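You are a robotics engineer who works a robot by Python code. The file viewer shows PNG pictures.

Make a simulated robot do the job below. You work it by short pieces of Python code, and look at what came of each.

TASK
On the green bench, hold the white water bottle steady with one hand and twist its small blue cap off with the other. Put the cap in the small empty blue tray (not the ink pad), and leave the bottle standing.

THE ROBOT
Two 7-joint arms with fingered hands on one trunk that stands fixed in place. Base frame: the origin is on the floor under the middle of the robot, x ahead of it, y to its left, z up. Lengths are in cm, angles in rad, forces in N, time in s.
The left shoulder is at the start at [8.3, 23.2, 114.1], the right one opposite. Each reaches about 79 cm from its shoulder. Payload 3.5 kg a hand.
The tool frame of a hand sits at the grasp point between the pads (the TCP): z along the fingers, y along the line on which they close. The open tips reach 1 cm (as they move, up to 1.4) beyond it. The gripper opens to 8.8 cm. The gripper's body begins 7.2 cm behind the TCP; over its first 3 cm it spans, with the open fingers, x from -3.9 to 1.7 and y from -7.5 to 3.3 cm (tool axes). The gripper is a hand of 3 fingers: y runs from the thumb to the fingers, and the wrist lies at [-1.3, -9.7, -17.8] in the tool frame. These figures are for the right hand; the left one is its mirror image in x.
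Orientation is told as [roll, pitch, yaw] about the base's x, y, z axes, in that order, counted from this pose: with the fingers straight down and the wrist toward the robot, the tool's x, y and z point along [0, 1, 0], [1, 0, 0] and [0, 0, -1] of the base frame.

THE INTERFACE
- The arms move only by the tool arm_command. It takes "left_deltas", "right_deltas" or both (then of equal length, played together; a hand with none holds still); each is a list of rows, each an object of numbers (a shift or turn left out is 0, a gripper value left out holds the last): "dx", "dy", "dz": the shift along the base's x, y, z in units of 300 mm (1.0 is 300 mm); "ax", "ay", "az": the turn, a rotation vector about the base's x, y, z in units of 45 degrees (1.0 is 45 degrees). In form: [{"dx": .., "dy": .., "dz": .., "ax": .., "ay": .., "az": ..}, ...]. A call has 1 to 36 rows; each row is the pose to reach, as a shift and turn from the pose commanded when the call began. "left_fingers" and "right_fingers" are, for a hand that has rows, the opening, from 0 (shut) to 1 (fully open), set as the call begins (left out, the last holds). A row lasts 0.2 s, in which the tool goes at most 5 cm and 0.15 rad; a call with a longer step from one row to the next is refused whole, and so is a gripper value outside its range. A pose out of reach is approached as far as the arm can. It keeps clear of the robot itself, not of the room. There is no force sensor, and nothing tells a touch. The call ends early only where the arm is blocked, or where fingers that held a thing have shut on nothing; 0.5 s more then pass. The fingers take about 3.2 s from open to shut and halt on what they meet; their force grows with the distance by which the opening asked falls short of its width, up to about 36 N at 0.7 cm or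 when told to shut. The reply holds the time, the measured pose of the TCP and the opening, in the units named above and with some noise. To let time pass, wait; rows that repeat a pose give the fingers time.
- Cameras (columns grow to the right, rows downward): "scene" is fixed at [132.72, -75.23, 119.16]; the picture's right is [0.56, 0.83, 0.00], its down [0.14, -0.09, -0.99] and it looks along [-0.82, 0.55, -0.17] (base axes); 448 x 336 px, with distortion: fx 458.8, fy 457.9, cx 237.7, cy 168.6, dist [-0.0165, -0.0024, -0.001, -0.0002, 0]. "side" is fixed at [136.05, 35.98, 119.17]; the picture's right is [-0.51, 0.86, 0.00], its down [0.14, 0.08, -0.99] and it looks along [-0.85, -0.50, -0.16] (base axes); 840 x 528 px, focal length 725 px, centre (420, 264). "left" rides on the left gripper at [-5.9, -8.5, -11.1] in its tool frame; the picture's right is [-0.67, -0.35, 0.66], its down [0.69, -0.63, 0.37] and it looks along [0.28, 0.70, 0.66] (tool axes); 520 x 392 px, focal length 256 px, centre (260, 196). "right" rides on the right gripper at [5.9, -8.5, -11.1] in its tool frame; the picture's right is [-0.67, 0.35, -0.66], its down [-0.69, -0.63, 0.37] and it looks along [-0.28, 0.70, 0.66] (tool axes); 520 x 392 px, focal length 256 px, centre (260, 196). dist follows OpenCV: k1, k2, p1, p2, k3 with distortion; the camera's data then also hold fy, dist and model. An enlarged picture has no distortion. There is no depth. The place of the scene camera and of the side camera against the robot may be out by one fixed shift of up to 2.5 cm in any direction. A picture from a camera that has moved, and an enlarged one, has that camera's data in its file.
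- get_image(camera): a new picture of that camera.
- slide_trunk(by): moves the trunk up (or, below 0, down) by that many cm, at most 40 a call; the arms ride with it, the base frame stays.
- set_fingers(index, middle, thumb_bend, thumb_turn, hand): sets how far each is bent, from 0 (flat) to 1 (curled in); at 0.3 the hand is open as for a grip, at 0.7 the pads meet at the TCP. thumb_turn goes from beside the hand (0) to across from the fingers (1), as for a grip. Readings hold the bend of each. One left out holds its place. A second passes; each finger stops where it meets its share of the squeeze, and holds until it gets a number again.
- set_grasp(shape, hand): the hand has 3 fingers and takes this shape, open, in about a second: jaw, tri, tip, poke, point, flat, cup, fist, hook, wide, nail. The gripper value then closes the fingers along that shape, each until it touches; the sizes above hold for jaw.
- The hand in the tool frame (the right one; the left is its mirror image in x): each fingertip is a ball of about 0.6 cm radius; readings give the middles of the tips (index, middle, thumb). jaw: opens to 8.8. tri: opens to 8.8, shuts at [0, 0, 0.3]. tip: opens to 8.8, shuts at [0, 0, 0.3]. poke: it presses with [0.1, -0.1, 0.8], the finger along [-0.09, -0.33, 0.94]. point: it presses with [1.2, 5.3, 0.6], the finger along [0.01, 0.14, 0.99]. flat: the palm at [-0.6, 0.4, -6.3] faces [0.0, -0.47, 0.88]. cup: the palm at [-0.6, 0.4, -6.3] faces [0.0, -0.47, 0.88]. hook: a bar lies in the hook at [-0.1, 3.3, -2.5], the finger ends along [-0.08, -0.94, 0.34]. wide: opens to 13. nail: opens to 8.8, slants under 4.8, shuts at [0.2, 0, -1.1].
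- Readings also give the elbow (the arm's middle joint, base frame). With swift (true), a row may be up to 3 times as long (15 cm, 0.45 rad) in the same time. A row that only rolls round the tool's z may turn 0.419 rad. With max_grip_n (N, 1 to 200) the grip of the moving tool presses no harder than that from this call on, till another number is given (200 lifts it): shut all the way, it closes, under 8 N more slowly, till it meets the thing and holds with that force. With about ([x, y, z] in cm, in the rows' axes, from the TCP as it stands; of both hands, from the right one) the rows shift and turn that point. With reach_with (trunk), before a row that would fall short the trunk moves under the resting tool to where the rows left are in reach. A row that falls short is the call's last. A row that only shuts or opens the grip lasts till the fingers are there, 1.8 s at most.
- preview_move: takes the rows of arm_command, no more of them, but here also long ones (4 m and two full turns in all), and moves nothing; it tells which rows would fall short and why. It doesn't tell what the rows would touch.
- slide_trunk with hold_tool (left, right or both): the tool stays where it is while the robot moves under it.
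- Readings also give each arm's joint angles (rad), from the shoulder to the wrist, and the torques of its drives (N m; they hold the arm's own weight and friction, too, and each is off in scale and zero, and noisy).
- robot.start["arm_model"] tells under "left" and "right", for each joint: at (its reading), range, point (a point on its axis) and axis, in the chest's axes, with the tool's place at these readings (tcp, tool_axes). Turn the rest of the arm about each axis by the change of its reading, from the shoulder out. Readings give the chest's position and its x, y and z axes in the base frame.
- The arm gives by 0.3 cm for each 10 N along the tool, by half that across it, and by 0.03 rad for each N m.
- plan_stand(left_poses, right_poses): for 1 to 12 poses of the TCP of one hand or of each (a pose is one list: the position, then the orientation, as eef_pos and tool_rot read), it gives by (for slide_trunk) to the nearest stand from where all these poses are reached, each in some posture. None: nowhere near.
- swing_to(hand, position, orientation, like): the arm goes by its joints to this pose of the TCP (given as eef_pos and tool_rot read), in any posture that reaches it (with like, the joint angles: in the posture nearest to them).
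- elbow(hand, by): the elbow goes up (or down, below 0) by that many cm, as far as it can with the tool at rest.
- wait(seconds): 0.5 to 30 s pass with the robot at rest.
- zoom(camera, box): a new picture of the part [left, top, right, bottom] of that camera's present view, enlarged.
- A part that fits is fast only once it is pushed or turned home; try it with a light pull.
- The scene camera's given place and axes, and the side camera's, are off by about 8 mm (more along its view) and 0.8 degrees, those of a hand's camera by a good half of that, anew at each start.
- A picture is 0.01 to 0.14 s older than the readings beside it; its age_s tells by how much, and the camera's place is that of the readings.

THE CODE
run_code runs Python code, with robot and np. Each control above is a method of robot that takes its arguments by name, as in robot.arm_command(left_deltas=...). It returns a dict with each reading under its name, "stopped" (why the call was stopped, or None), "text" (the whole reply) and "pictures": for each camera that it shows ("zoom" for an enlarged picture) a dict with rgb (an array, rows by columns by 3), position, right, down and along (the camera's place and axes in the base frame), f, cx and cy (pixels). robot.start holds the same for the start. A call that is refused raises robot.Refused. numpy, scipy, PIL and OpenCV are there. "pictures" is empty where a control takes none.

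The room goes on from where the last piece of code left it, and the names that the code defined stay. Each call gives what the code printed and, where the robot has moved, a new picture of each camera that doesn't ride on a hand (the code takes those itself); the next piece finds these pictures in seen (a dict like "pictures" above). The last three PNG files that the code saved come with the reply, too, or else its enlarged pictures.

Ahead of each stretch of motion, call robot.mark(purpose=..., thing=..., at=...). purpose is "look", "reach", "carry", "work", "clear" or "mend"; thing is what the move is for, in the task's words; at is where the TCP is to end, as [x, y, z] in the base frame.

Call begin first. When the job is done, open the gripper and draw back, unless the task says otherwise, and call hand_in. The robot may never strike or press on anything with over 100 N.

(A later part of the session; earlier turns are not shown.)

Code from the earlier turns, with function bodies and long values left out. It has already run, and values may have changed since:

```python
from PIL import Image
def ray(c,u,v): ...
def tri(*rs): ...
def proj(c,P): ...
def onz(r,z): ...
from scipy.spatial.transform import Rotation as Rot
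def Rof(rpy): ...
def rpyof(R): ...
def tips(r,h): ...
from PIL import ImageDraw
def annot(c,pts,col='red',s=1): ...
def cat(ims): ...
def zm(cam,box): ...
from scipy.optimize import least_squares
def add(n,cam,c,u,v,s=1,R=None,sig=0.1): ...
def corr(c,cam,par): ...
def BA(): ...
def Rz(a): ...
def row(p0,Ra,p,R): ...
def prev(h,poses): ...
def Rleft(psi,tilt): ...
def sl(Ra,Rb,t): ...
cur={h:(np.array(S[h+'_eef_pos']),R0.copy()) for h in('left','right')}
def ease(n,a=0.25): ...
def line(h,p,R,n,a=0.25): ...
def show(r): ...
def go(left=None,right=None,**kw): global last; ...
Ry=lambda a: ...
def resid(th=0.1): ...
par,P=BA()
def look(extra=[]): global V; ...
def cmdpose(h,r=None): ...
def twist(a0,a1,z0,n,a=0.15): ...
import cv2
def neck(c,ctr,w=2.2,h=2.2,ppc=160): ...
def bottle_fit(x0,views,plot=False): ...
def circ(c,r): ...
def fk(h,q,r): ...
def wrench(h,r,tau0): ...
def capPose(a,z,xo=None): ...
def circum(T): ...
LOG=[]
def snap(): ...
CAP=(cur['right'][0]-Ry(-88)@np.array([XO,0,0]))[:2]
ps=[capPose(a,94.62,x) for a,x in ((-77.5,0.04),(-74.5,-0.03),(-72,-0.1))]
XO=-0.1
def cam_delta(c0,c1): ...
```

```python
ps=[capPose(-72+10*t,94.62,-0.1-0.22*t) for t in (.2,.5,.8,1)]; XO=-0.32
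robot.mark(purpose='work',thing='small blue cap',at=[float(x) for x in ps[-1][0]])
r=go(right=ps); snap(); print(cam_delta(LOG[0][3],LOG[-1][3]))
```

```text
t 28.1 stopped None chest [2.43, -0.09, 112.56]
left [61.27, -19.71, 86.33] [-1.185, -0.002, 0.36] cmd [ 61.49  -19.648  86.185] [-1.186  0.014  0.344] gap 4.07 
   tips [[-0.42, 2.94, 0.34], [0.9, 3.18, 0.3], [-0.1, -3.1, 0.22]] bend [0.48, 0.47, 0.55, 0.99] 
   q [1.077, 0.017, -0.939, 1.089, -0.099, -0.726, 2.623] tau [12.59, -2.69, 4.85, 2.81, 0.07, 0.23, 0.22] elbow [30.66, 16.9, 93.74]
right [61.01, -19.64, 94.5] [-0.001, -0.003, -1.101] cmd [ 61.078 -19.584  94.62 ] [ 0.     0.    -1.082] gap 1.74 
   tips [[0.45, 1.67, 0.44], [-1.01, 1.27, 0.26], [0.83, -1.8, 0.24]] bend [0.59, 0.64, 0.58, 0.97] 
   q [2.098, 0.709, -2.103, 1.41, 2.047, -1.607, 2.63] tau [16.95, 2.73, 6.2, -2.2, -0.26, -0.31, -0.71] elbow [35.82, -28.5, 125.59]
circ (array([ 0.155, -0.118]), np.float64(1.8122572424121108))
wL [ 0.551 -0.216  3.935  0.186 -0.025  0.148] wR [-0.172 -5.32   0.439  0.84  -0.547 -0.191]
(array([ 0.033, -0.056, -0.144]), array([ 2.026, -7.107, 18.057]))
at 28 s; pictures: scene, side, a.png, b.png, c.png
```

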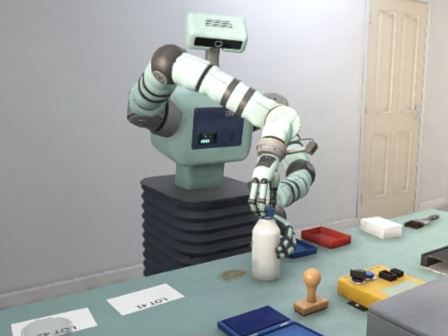

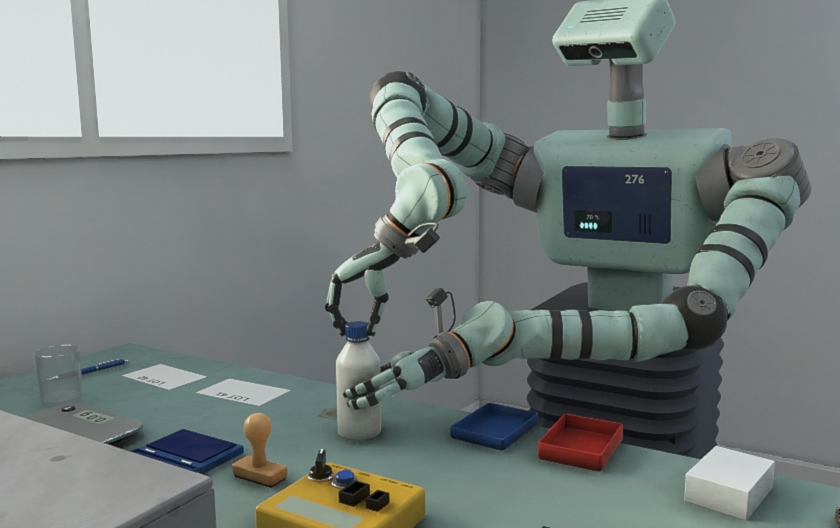

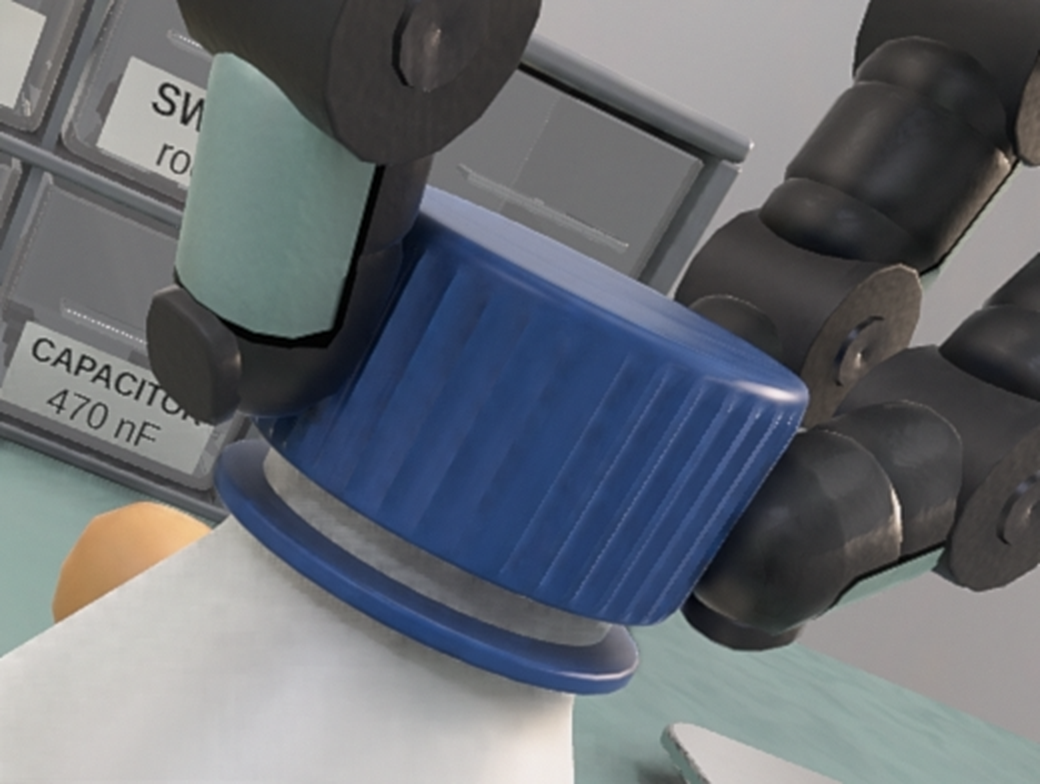

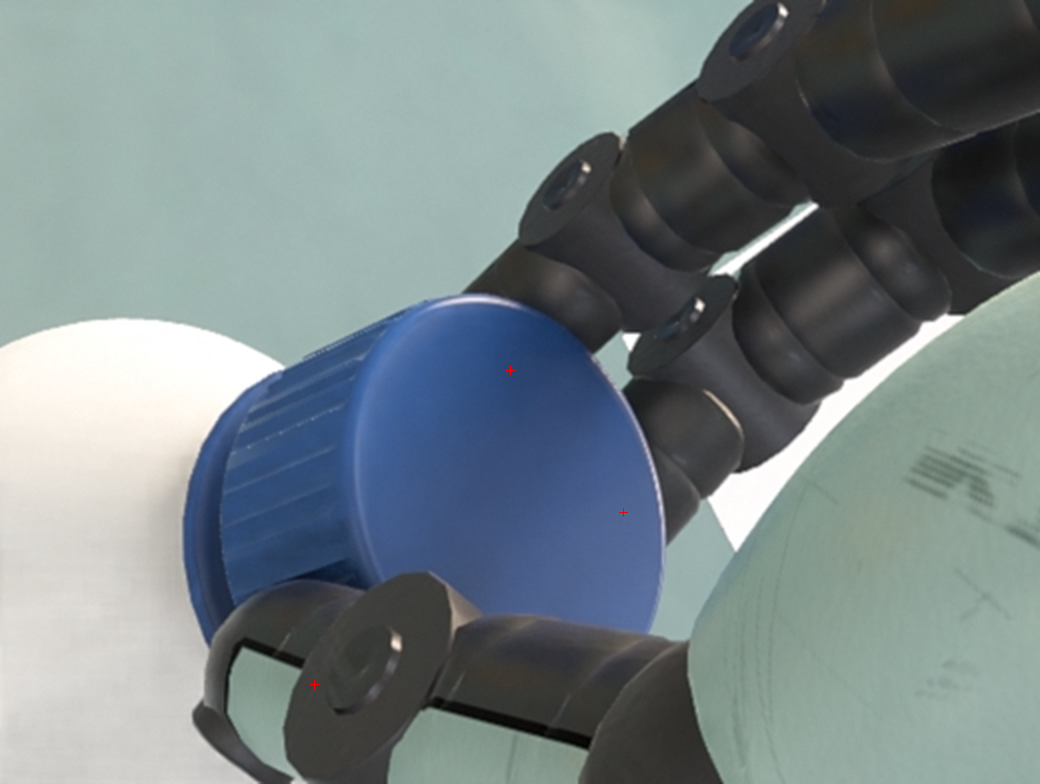

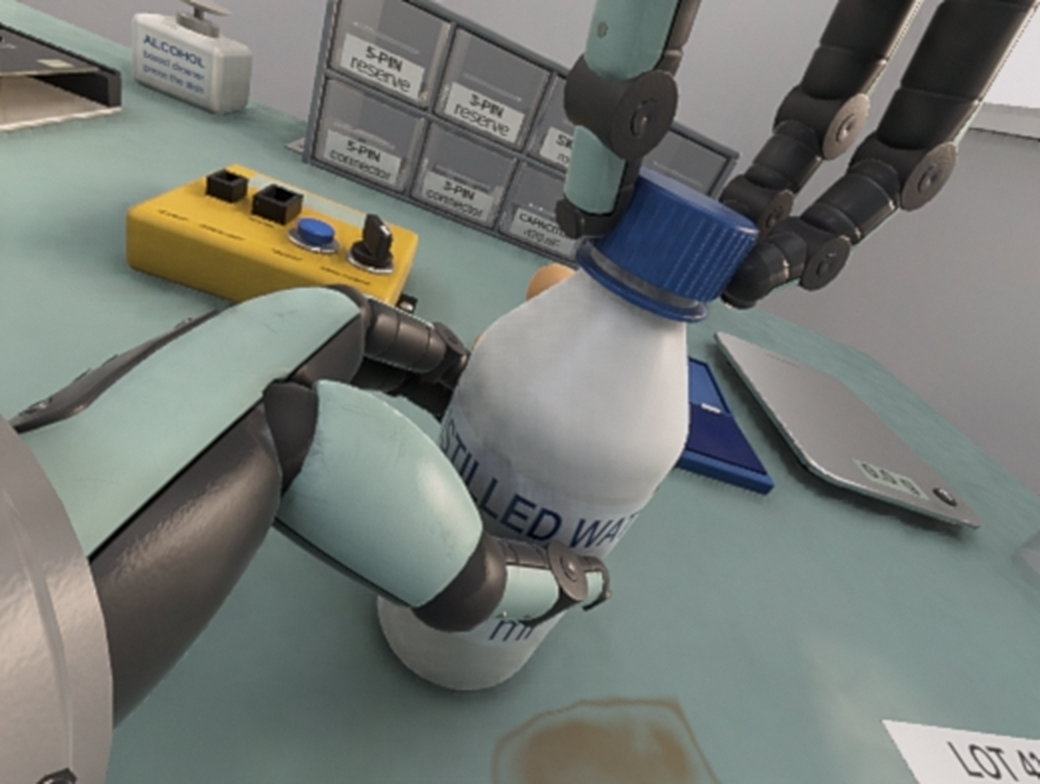

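```python
ps=[capPose(-62+8*t,94.62,-0.32-0.03*t) for t in (.3,.7,1)]; XO=-0.35
robot.mark(purpose='work',thing='small blue cap',at=[float(x) for x in ps[-1][0]])
r=go(right=ps); snap(); print(cam_delta(LOG[0][3],LOG[-1][3]))
```

```text
t 29.4 stopped None chest [2.42, -0.09, 112.56]
left [61.31, -19.69, 86.34] [-1.186, -0.001, 0.361] cmd [ 61.49  -19.648  86.185] [-1.186  0.014  0.344] gap 4.07 
   tips [[-0.42, 2.94, 0.34], [0.97, 3.26, 0.25], [-0.1, -3.1, 0.22]] bend [0.48, 0.47, 0.55, 0.99] 
   q [1.077, 0.017, -0.937, 1.087, -0.096, -0.728, 2.623] tau [11.92, -2.51, 3.26, 2.96, 0.21, 0.35, 0.08] elbow [30.53, 17.26, 94.15]
right [60.99, -19.66, 94.51] [0.0, -0.002, -0.97] cmd [ 61.077 -19.64   94.62 ] [ 0.     0.    -0.942] gap 1.74 
   tips [[0.46, 1.74, 0.36], [-0.97, 1.24, 0.31], [0.55, -1.8, 0.22]] bend [0.59, 0.65, 0.58, 0.99] 
   q [2.091, 0.759, -2.077, 1.478, 1.941, -1.546, 2.539] tau [16.34, 3.43, 7.13, -2.52, -0.77, -0.19, -0.76] elbow [35.36, -29.92, 125.61]
circ (array([ 0.278, -0.036]), np.float64(1.785012186194504))
wL [ 4.417 -2.304  5.066  0.24   0.098  0.343] wR [-1.622 -4.966  0.551  0.747 -0.305 -0.482]
(array([ 0.066, -0.022, -0.104]), array([ 1.482, -4.24 , 19.865]))
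at 29 s; pictures: scene, side, a.png, b.png, c.png
```

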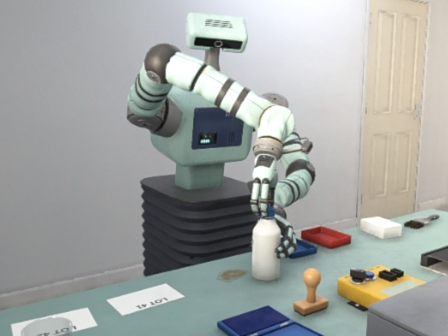

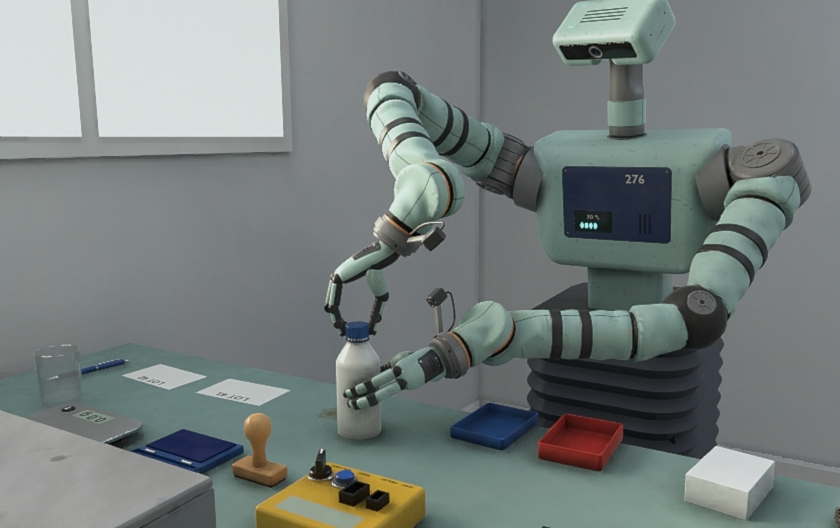

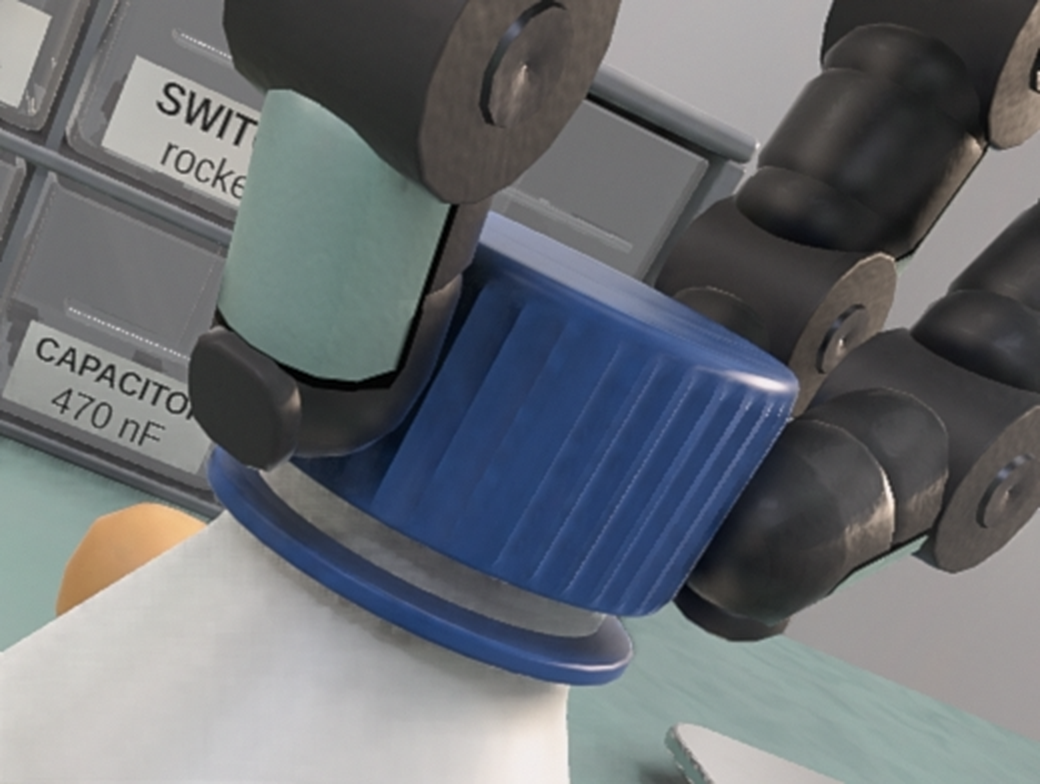

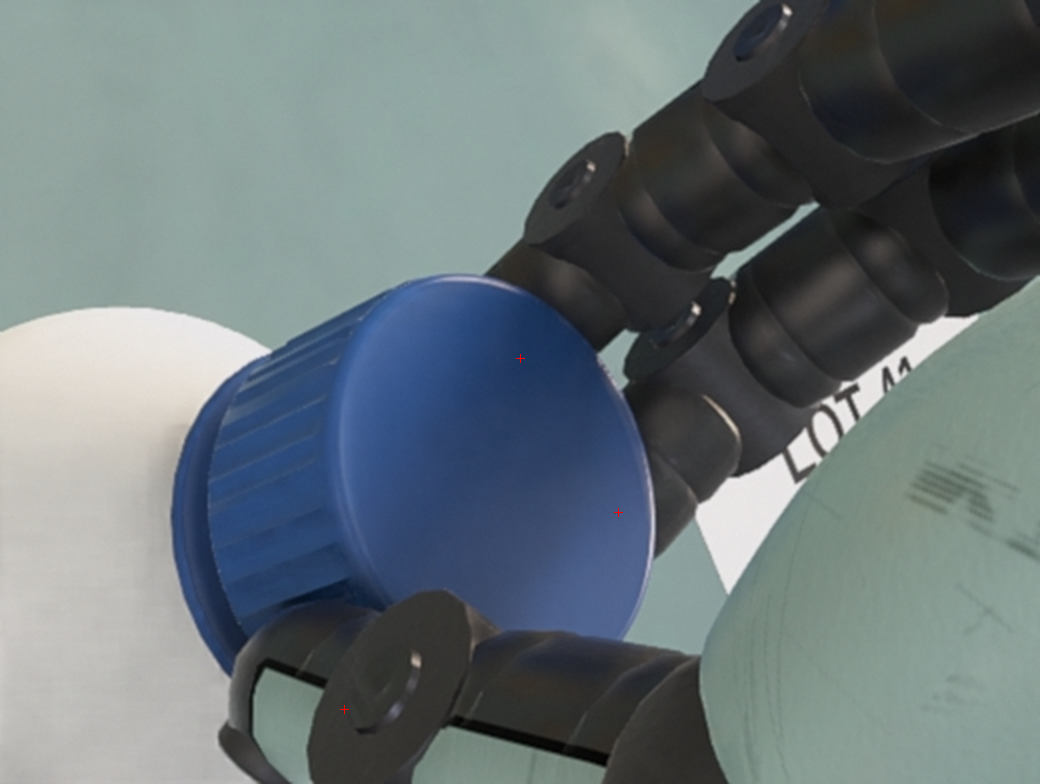

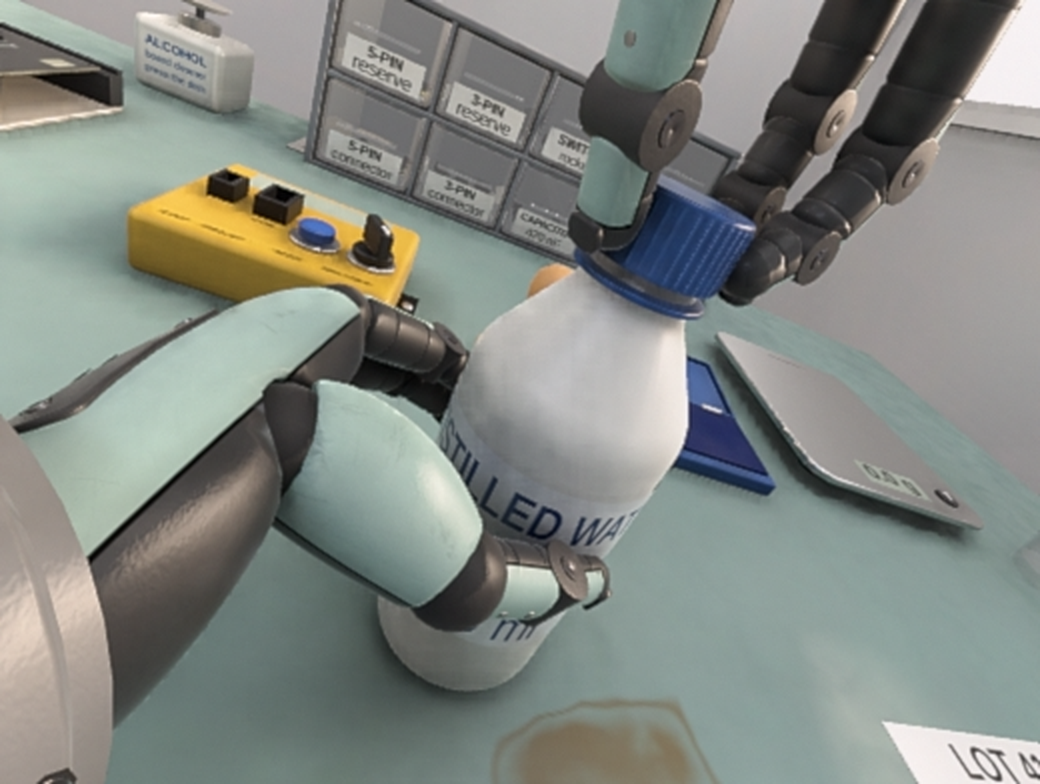

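```python
def gray(c): return cv2.cvtColor(c['rgb'],cv2.COLOR_RGB2GRAY).astype(np.float32)
def shift(g0,g1,box):
    x0,y0,x1,y1=box;W=np.array([[1,0,x0],[0,1,y0]],np.float32)
    cc,W=cv2.findTransformECC(g0[y0:y1,x0:x1],g1,W,cv2.MOTION_TRANSLATION,(3,200,1e-6),None,3)
    return np.round(W[:,2]-[x0,y0],2),round(cc,3)
for i in range(1,len(LOG)):
    a,b=gray(LOG[i-1][1]),gray(LOG[i][1]);fa,fb=gray(LOG[i-1][3]),gray(LOG[i][3])
    print(i,'ringR',shift(a,b,(270,312,322,360)),'ribs',shift(a,b,(255,235,315,280)),'label',shift(fa,fb,(245,238,280,268)),'edgeR',shift(fa,fb,(325,190,348,240)))
cat([Image.fromarray(np.clip((L[1]['rgb'][150:360,170:410].astype(float)-20)*1.8,0,255).astype(np.uint8)).resize((400,350),Image.LANCZOS) for L in LOG]).save('a.png')
print(last['text'])
```

```text
Traceback (most recent call last):
  File "code33", line 9, in <module>
    print(i,'ringR',shift(a,b,(270,312,322,360)),'ribs',shift(a,b,(255,235,315,280)),'label',shift(fa,fb,(245,238,280,268)),'edgeR',shift(fa,fb,(325,190,348,240)))
                                                        ~~~~~^^^^^^^^^^^^^^^^^^^^^^^
  File "code33", line 5, in shift
    cc,W=cv2.findTransformECC(g0[y0:y1,x0:x1],g1,W,cv2.MOTION_TRANSLATION,(3,200,1e-6),None,3)
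         ~~~~~~~~~~~~~~~~~~~~^^^^^^^^^^^^^^^^^^^^^^^^^^^^^^^^^^^^^^^^^^^^^^^^^^^^^^^^^^^^^^^^^
cv2.error: OpenCV(4.12.0) /io/opencv/modules/video/src/ecc.cpp:589: error: (-7:Iterations do not converge) The algorithm stopped before its convergence. The correlation is going to be minimized. Images may be uncorrelated or non-overlapped in function 'findTransformECC'
at 29 s; pictures: none, as the robot has not moved
```

```python
def bluemask(c):
    a=c['rgb'].astype(float);return ((a[...,2]-a[...,0])>22)&(a[...,2]>1.35*a[...,0])&(a[...,2]>1.2*a[...,1])
cum=np.zeros(2);rows_=[]
c0=LOG[0][1]
# ring centre from its outline in the first picture
rp=np.array([(213,478),(230,520),(290,580),(400,640),(500,680),(570,696),(620,688),(635,660)])/2
def fr(x):
    pts=np.array([proj(c0,p) for p in [x+[1.6*np.cos(t),1.6*np.sin(t),0] for t in np.linspace(0,6.283,720)]])
    return [np.min(np.linalg.norm(pts-q,axis=1)) for q in rp]
s=least_squares(fr,[61.4,-19.4,93.05],diff_step=1e-4);rc=s.x;print(rc,s.fun)
angs=np.arange(120,235,0.1);hs=np.linspace(1.95,0.45,150)
G=np.array([[proj(c0,rc+[1.6*np.cos(np.radians(t)),1.6*np.sin(np.radians(t)),h]) for t in angs] for h in hs]).astype(np.float32)
for i,L in enumerate(LOG):
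    if i:
        a,b=gray(LOG[i-1][1]),gray(L[1]);fa,fb=gray(LOG[i-1][3]),gray(L[3])
        d=shift(a,b,(270,318,322,360))[0];cum=cum+d
        print(i,d,'label',shift(fa,fb,(245,238,280,268)))
    U=cv2.remap(L[1]['rgb'],G[...,0]+np.float32(cum[0]),G[...,1]+np.float32(cum[1]),cv2.INTER_CUBIC)
    rows_.append(np.clip((U.astype(float)-20)*2,0,255).astype(np.uint8))
Image.fromarray(np.vstack(rows_)).save('a.png')
```

```text
[ 61.34  -19.335  93.014] [2.837 1.318 4.511 1.614 0.257 1.235 3.172 4.779]
1 [-1.35 -5.44] label (array([ 1.09, -0.7 ]), 0.986)
2 [-0.49  0.79] label (array([0.19, 0.64]), 0.982)
3 [3.2  3.24] label (array([1.34, 0.98]), 0.99)
4 [-2.67 -4.5 ] label (array([ 0.26, -0.7 ]), 0.986)
at 29 s; pictures: a.png
```

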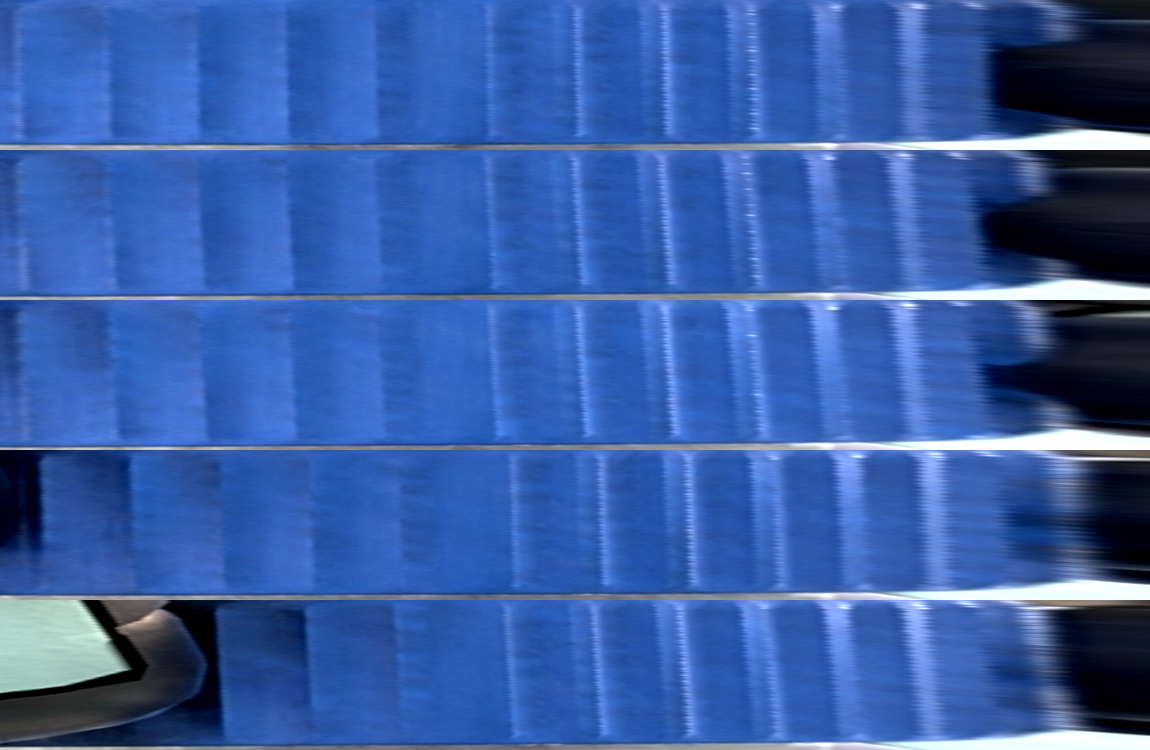

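```python
zs5=corr(zm('side',[325,305,389,350]),'side',par);zc5=corr(zm('scene',[247,196,287,226]),'scene',par)
def balls(c,s=1,h='right'):
    im=annot(c,list(tips(last,h)),s=s);d=ImageDraw.Draw(im)
    for T in tips(last,h):
        u,v=proj(c,T)*s;rr=0.6*s*c['f']/((T-c['position'])@c['along']);d.ellipse([u-rr,v-rr,u+rr,v+rr],outline='yellow')
    return im
balls(zs5).save('a.png');balls(zc5,2).save('b.png')
print(last['text'])
```

```text
time_s: 29.4
left_eef_pos: [61.31, -19.69, 86.34]
left_tool_rot: [-1.186, -0.001, 0.361]
left_finger_gap: 4.07
left_shape: jaw
left_bend: [0.48, 0.47, 0.55, 0.99]
left_fingertips: [[-0.42, 2.94, 0.34], [0.97, 3.26, 0.25], [-0.1, -3.1, 0.22]]
left_joint angles: [1.077, 0.017, -0.937, 1.087, -0.096, -0.728, 2.623]
left_joint torques: [11.92, -2.51, 3.26, 2.96, 0.21, 0.35, 0.08]
left_elbow: [30.53, 17.26, 94.15]
right_eef_pos: [60.99, -19.66, 94.51]
right_tool_rot: [0.0, -0.002, -0.97]
right_finger_gap: 1.74
right_shape: jaw
right_bend: [0.59, 0.65, 0.58, 0.99]
right_fingertips: [[0.46, 1.74, 0.36], [-0.97, 1.24, 0.31], [0.55, -1.8, 0.22]]
right_joint angles: [2.091, 0.759, -2.077, 1.478, 1.941, -1.546, 2.539]
right_joint torques: [16.34, 3.43, 7.13, -2.52, -0.77, -0.19, -0.76]
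right_elbow: [35.36, -29.92, 125.61]
right joints allow a turn about the tool's z of: [0.873, -2.967]
trunk travel left (down, up): [-20.3, 25.2]
chest position: [2.42, -0.09, 112.56]
chest axes: [[0.9854, 0.0001, -0.1703], [0.0, 1.0, 0.0006], [0.1703, -0.0006, 0.9854]]
at 29 s; pictures: a.png, b.png
```

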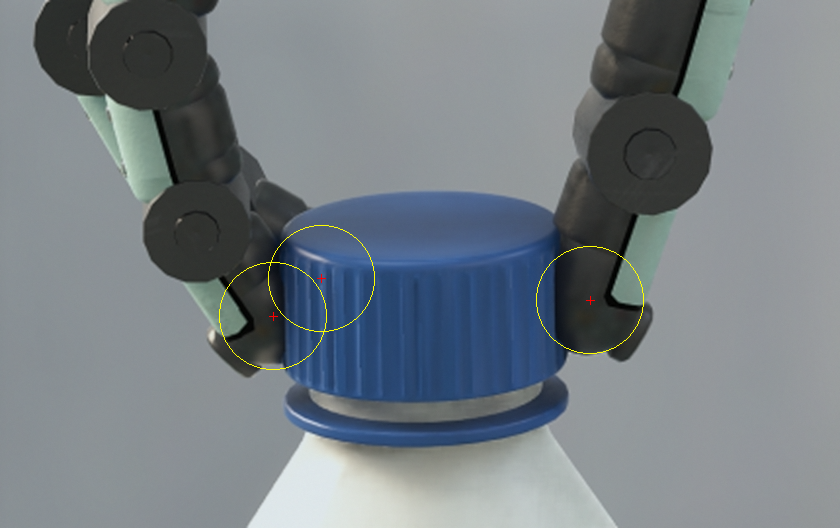

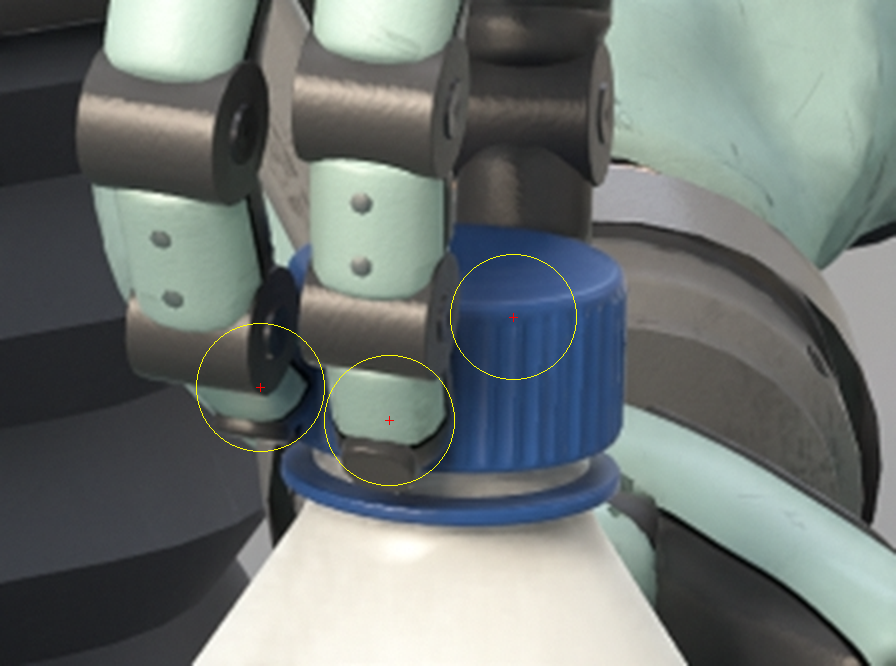

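```python
look()
zs6=corr(zm('side',[325,365,395,415]),'side',par);zc6=corr(zm('scene',[243,232,299,270]),'scene',par);zl6=corr(zm('left',[215,230,355,340]),'left',par)
balls(zs6,1,'left').save('a.png');balls(zc6,2,'left').save('b.png');balls(zl6,2,'left').save('c.png')
print(tips(last,'left'));print(tips(last,'right'))
print(tri(ray(zs5,424,229),ray(zc5,456/2,266/2)),tri(ray(zs5,426,404),ray(zc5,450/2,478/2)))
```

```text
[[ 64.227 -19.094  86.605]
 [ 64.314 -18.414  85.35 ]
 [ 58.495 -21.011  86.347]]
[[ 62.353 -20.836  94.153]
 [ 60.891 -21.232  94.202]
 [ 60.426 -17.865  94.286]]
(array([ 61.47 , -19.378,  95.19 ]), [0.035111311113636454, 0.03511131111362557]) (array([ 61.456, -19.406,  93.15 ]), [0.022257455196550504, 0.022257455196527845])
at 29 s; pictures: a.png, b.png, c.png
```

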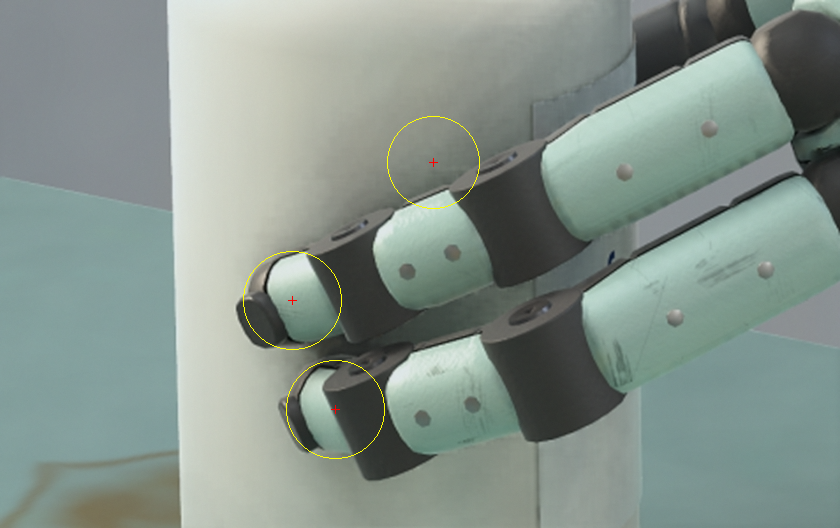

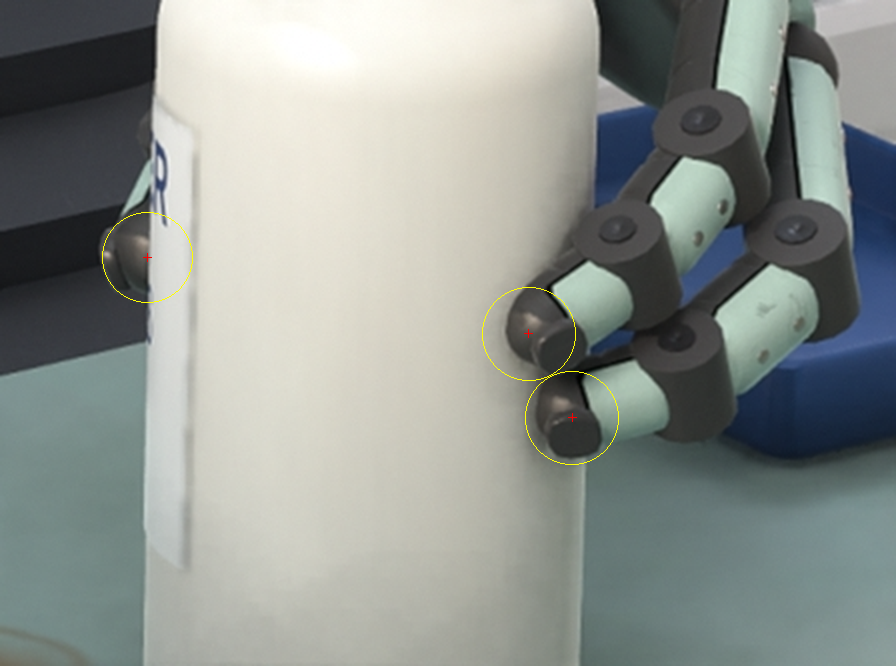

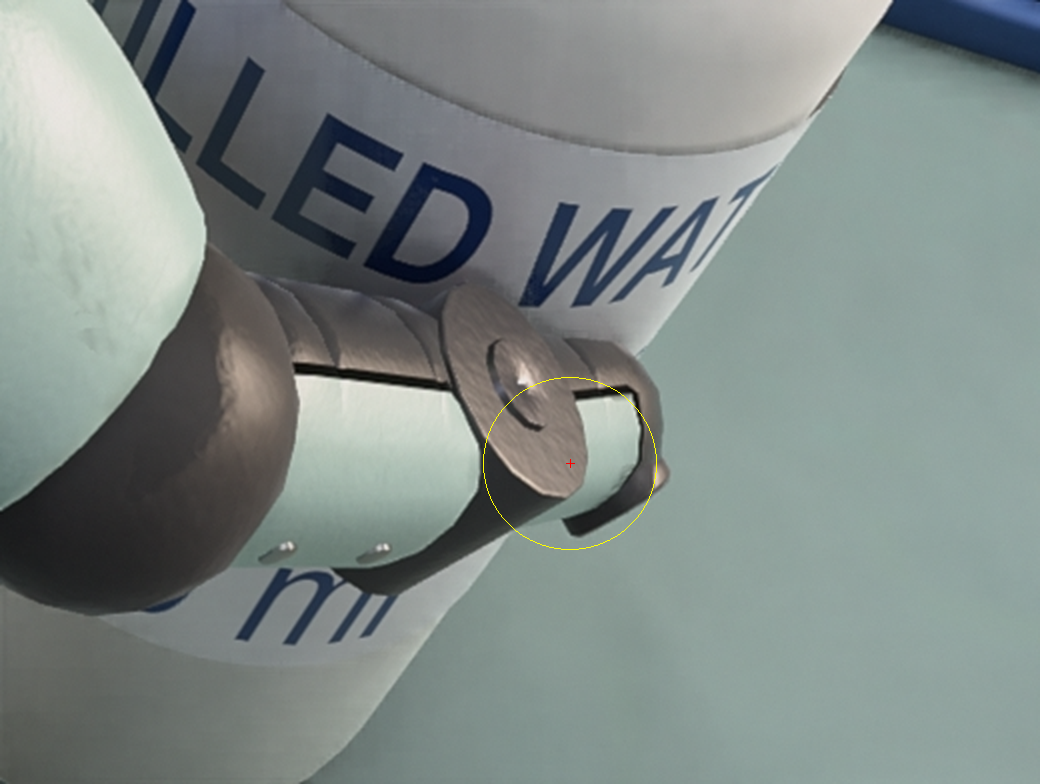

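```python
def unwrap(c,cum): 
    U=cv2.remap(c['rgb'],G[...,0]+np.float32(cum[0]),G[...,1]+np.float32(cum[1]),cv2.INTER_CUBIC)
    return np.clip((U.astype(float)-20)*2,0,255).astype(np.uint8)
robot.mark(purpose='work',thing='small blue cap',at=[float(x) for x in cur['right'][0]])
r=go(right=[cur['right']]*4,right_fingers=0,max_grip_n=200); snap(); print(cam_delta(LOG[0][3],LOG[-1][3]))
```

```text
t 30.3 stopped None chest [2.42, -0.09, 112.56]
left [61.31, -19.69, 86.34] [-1.186, -0.001, 0.361] cmd [ 61.49  -19.648  86.185] [-1.186  0.014  0.344] gap 4.07 
   tips [[-0.42, 2.94, 0.34], [0.97, 3.26, 0.25], [-0.1, -3.1, 0.22]] bend [0.48, 0.47, 0.55, 0.99] 
   q [1.077, 0.017, -0.937, 1.087, -0.096, -0.728, 2.623] tau [12.07, -2.97, 3.41, 2.98, 0.2, 0.39, 0.06] elbow [30.53, 17.26, 94.15]
right [60.99, -19.66, 94.51] [0.0, -0.002, -0.97] cmd [ 61.077 -19.64   94.62 ] [ 0.     0.    -0.942] gap 1.74 
   tips [[0.46, 1.74, 0.36], [-0.97, 1.24, 0.31], [0.55, -1.8, 0.22]] bend [0.59, 0.65, 0.58, 0.99] 
   q [2.091, 0.759, -2.077, 1.478, 1.941, -1.546, 2.539] tau [16.25, 3.61, 7.53, -2.38, -0.82, -0.14, -0.72] elbow [35.36, -29.92, 125.61]
circ (array([ 0.278, -0.036]), np.float64(1.785012186194504))
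wL [ 3.3   -0.833  5.161  0.179  0.067  0.315] wR [-0.688 -4.958  0.318  0.687 -0.066 -0.575]
(array([ 0.074, -0.04 , -0.101]), array([ 1.635, -3.756, 20.531]))
at 30 s; pictures: scene, side, a.png, b.png, c.png
```

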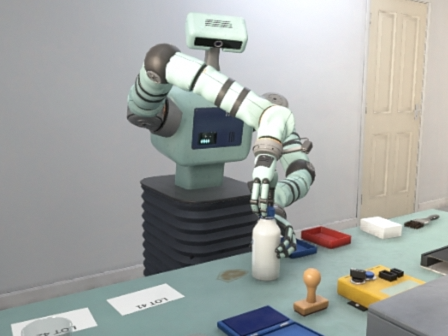

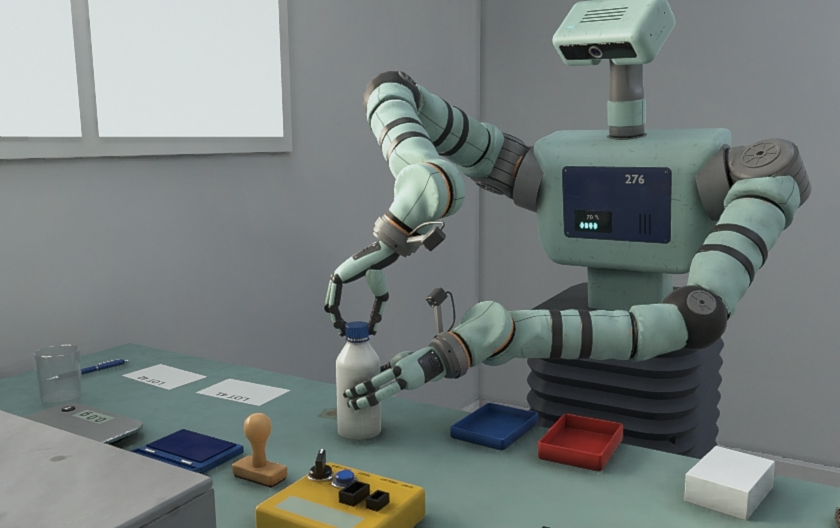

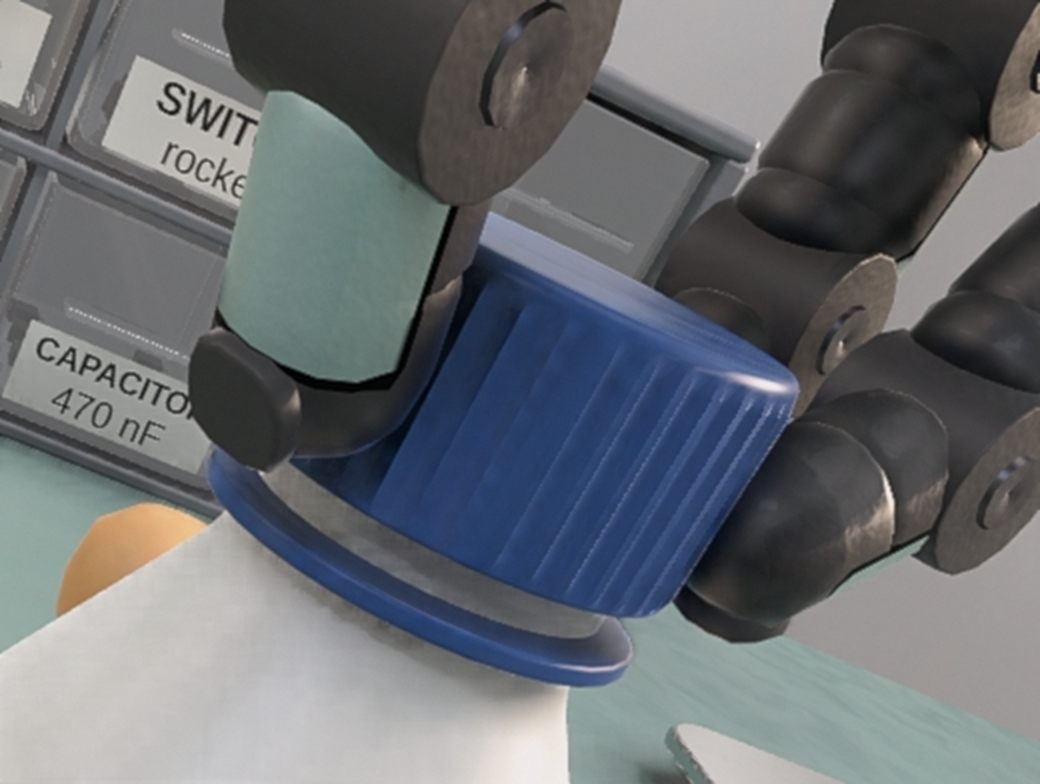

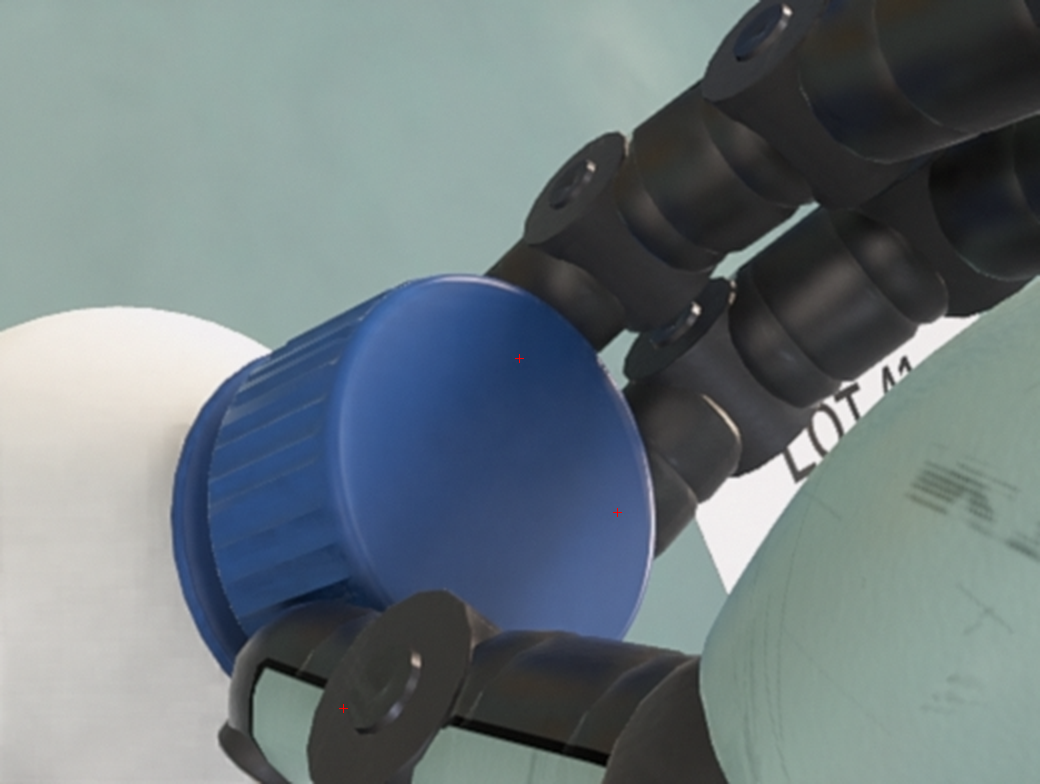

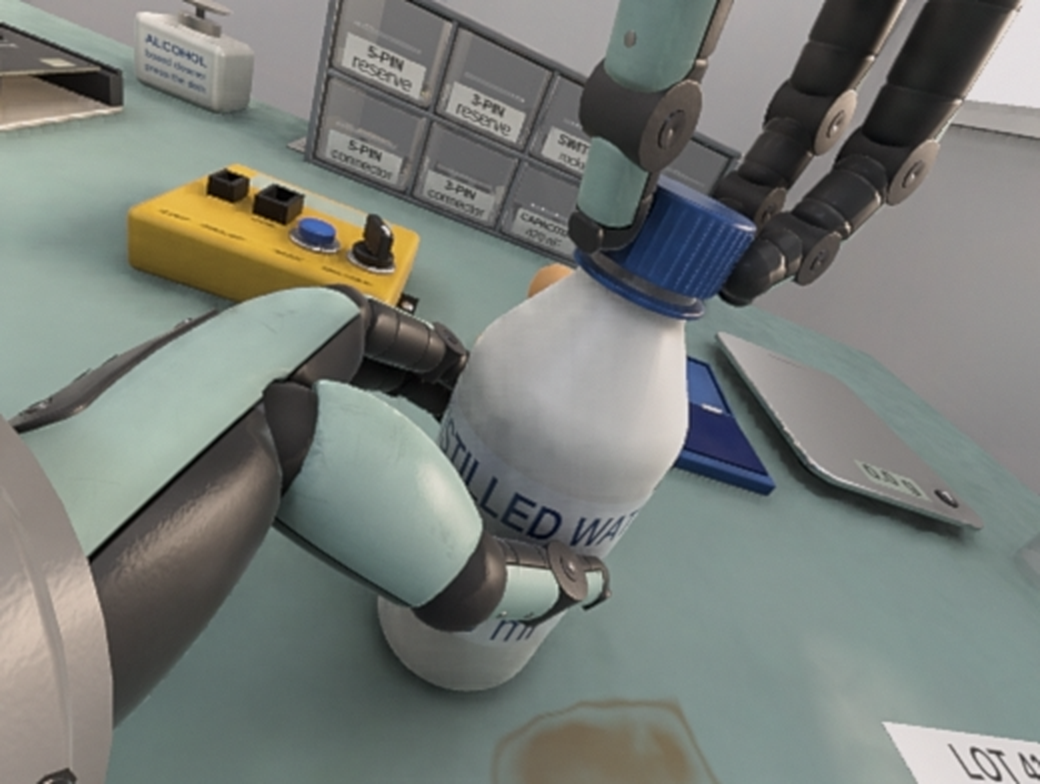

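```python
cum=np.zeros(2);Us=[]
hs2=np.linspace(0.9,-0.3,240);an2=np.arange(165,200,0.5)
G2=np.array([[proj(c0,rc+[1.6*np.cos(np.radians(t)),1.6*np.sin(np.radians(t)),h]) for t in an2] for h in hs2]).astype(np.float32)
for i,L in enumerate(LOG):
    if i: cum=cum+shift(gray(LOG[i-1][1]),gray(L[1]),(270,318,322,360))[0]
    U=unwrap(L[1],cum).astype(np.float32)[5:135,:,1]
    U=np.log(U+40);U=U-cv2.GaussianBlur(U,(0,0),0.1,sigmaY=20);U=cv2.GaussianBlur(U,(0,0),7,sigmaY=2);Us.append(U)
    W=cv2.remap(L[1]['rgb'],G2[...,0]+np.float32(cum[0]),G2[...,1]+np.float32(cum[1]),cv2.INTER_CUBIC).astype(float)
    f=(W[...,0]/W[...,2]).mean(1);t_=0.75
    cr=np.array([j+(t_-f[j])/(f[j+1]-f[j]) for j in range(239) if (f[j]-t_)*(f[j+1]-t_)<0])/200;print(i,cr,cr[-1]-cr[0])
Image.fromarray(np.clip(128+np.vstack(Us)*4000,0,255).astype(np.uint8)).save('a.png')
for i in range(1,len(Us)):
    cc=cv2.matchTemplate(Us[i][:,230:900],Us[i-1][10:-10,280:600],cv2.TM_CCOEFF_NORMED);j=np.unravel_index(cc.argmax(),cc.shape);print(i,cc.max(),(j[1]-50)/10,j[0]-10)
```

```text
0 [0.401 0.616 0.891] 0.4905791695237217
1 [0.399 0.619 0.891] 0.49216557538438255
2 [0.403 0.621 0.896] 0.4937997891428312
3 [0.399 0.617 0.89 ] 0.4913169887230748
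4 [0.399 0.619 0.892] 0.4928395356168844
5 [0.399 0.619 0.892] 0.4928917829089058
1 0.48641238 -0.1 -3
2 0.46506655 -0.2 0
3 0.16770418 3.2 0
4 0.29751453 -2.6 7
5 0.6909546 0.0 0
at 30 s; pictures: a.png
```

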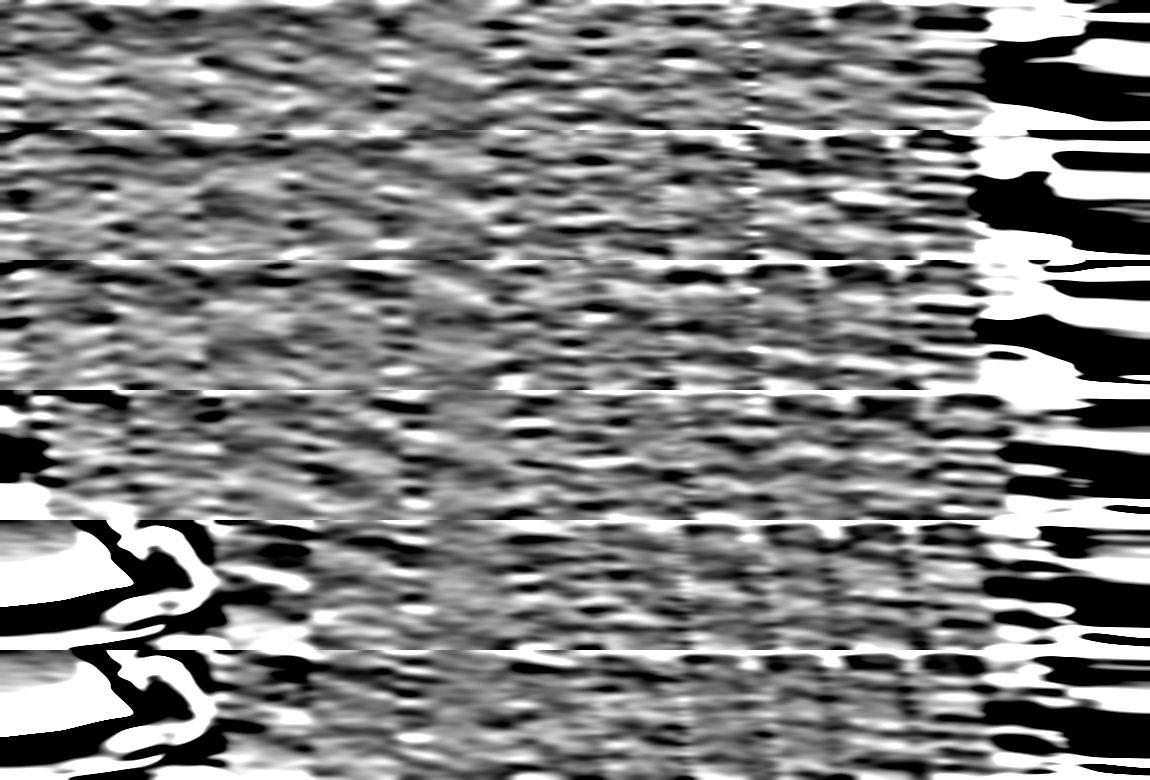

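```python
robot.mark(purpose='work',thing='small blue cap',at=[float(x) for x in cur['right'][0]])
last=robot.set_fingers(index=0.72,middle=0.72,thumb_bend=0.72,hand='right');show(last);print(last['text'].split('\n')[-1])
snap(); print(cam_delta(LOG[0][3],LOG[-1][3]))
def rise():
    cum=np.zeros(2)
    for i in range(1,len(LOG)): cum=cum+shift(gray(LOG[i-1][1]),gray(LOG[i][1]),(270,318,322,360))[0]
    W=cv2.remap(LOG[-1][1]['rgb'],G2[...,0]+np.float32(cum[0]),G2[...,1]+np.float32(cum[1]),cv2.INTER_CUBIC).astype(float)
    f=(W[...,0]/W[...,2]).mean(1);t_=0.75
    cr=np.array([j+(t_-f[j])/(f[j+1]-f[j]) for j in range(239) if (f[j]-t_)*(f[j+1]-t_)<0])/200;print('neck',cr,cr[-1]-cr[0],cum)
rise()
```

```text
t 31.6 stopped None chest [2.24, 0.04, 112.56]
left [61.32, -19.31, 86.54] [-1.186, 0.011, 0.346] cmd [ 61.49  -19.648  86.185] [-1.186  0.014  0.344] gap 4.06 
   tips [[-0.47, 2.95, 0.28], [0.97, 3.26, 0.25], [0.13, -3.0, 0.13]] bend [0.48, 0.47, 0.55, 1.0] 
   q [1.082, 0.035, -0.944, 1.096, -0.063, -0.709, 2.608] tau [11.54, -5.69, 1.1, 3.16, 0.26, 0.48, -0.3] elbow [31.28, 17.7, 94.02]
right [61.02, -19.79, 94.86] [0.001, -0.004, -0.951] cmd [ 61.077 -19.64   94.62 ] [ 0.     0.    -0.942] gap 1.4 
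   tips [[0.59, 1.12, 0.64], [-0.95, -0.12, 0.18], [-1.16, -1.15, 0.43]] bend [0.61, 0.72, 0.33, 1.0] 
   q [2.091, 0.768, -2.073, 1.484, 1.927, -1.539, 2.52] tau [14.34, 0.23, 8.15, -2.08, 0.14, 0.95, 0.04] elbow [35.44, -30.01, 125.63]
chest axes: [[0.9857, 0.0, -0.1685], [0.0, 1.0, -0.0001], [0.1685, 0.0001, 0.9857]]
circ (array([ 1.085, -1.071]), np.float64(2.246629362078203))
wL [ 3.831  5.665  8.727 -0.137  0.318 -0.126] wR [ -5.41  -12.92    6.393   1.465  -0.594   0.849]
(array([0.041, 0.348, 0.213]), array([-3.406, 13.091,  2.605]))
code39:9: RuntimeWarning: invalid value encountered in divide
  f=(W[...,0]/W[...,2]).mean(1);t_=0.75
neck [0.846 1.058] 0.21128186993014997 [ 18.22 -15.83]
at 32 s; pictures: scene, side, a.png, b.png, c.png
```

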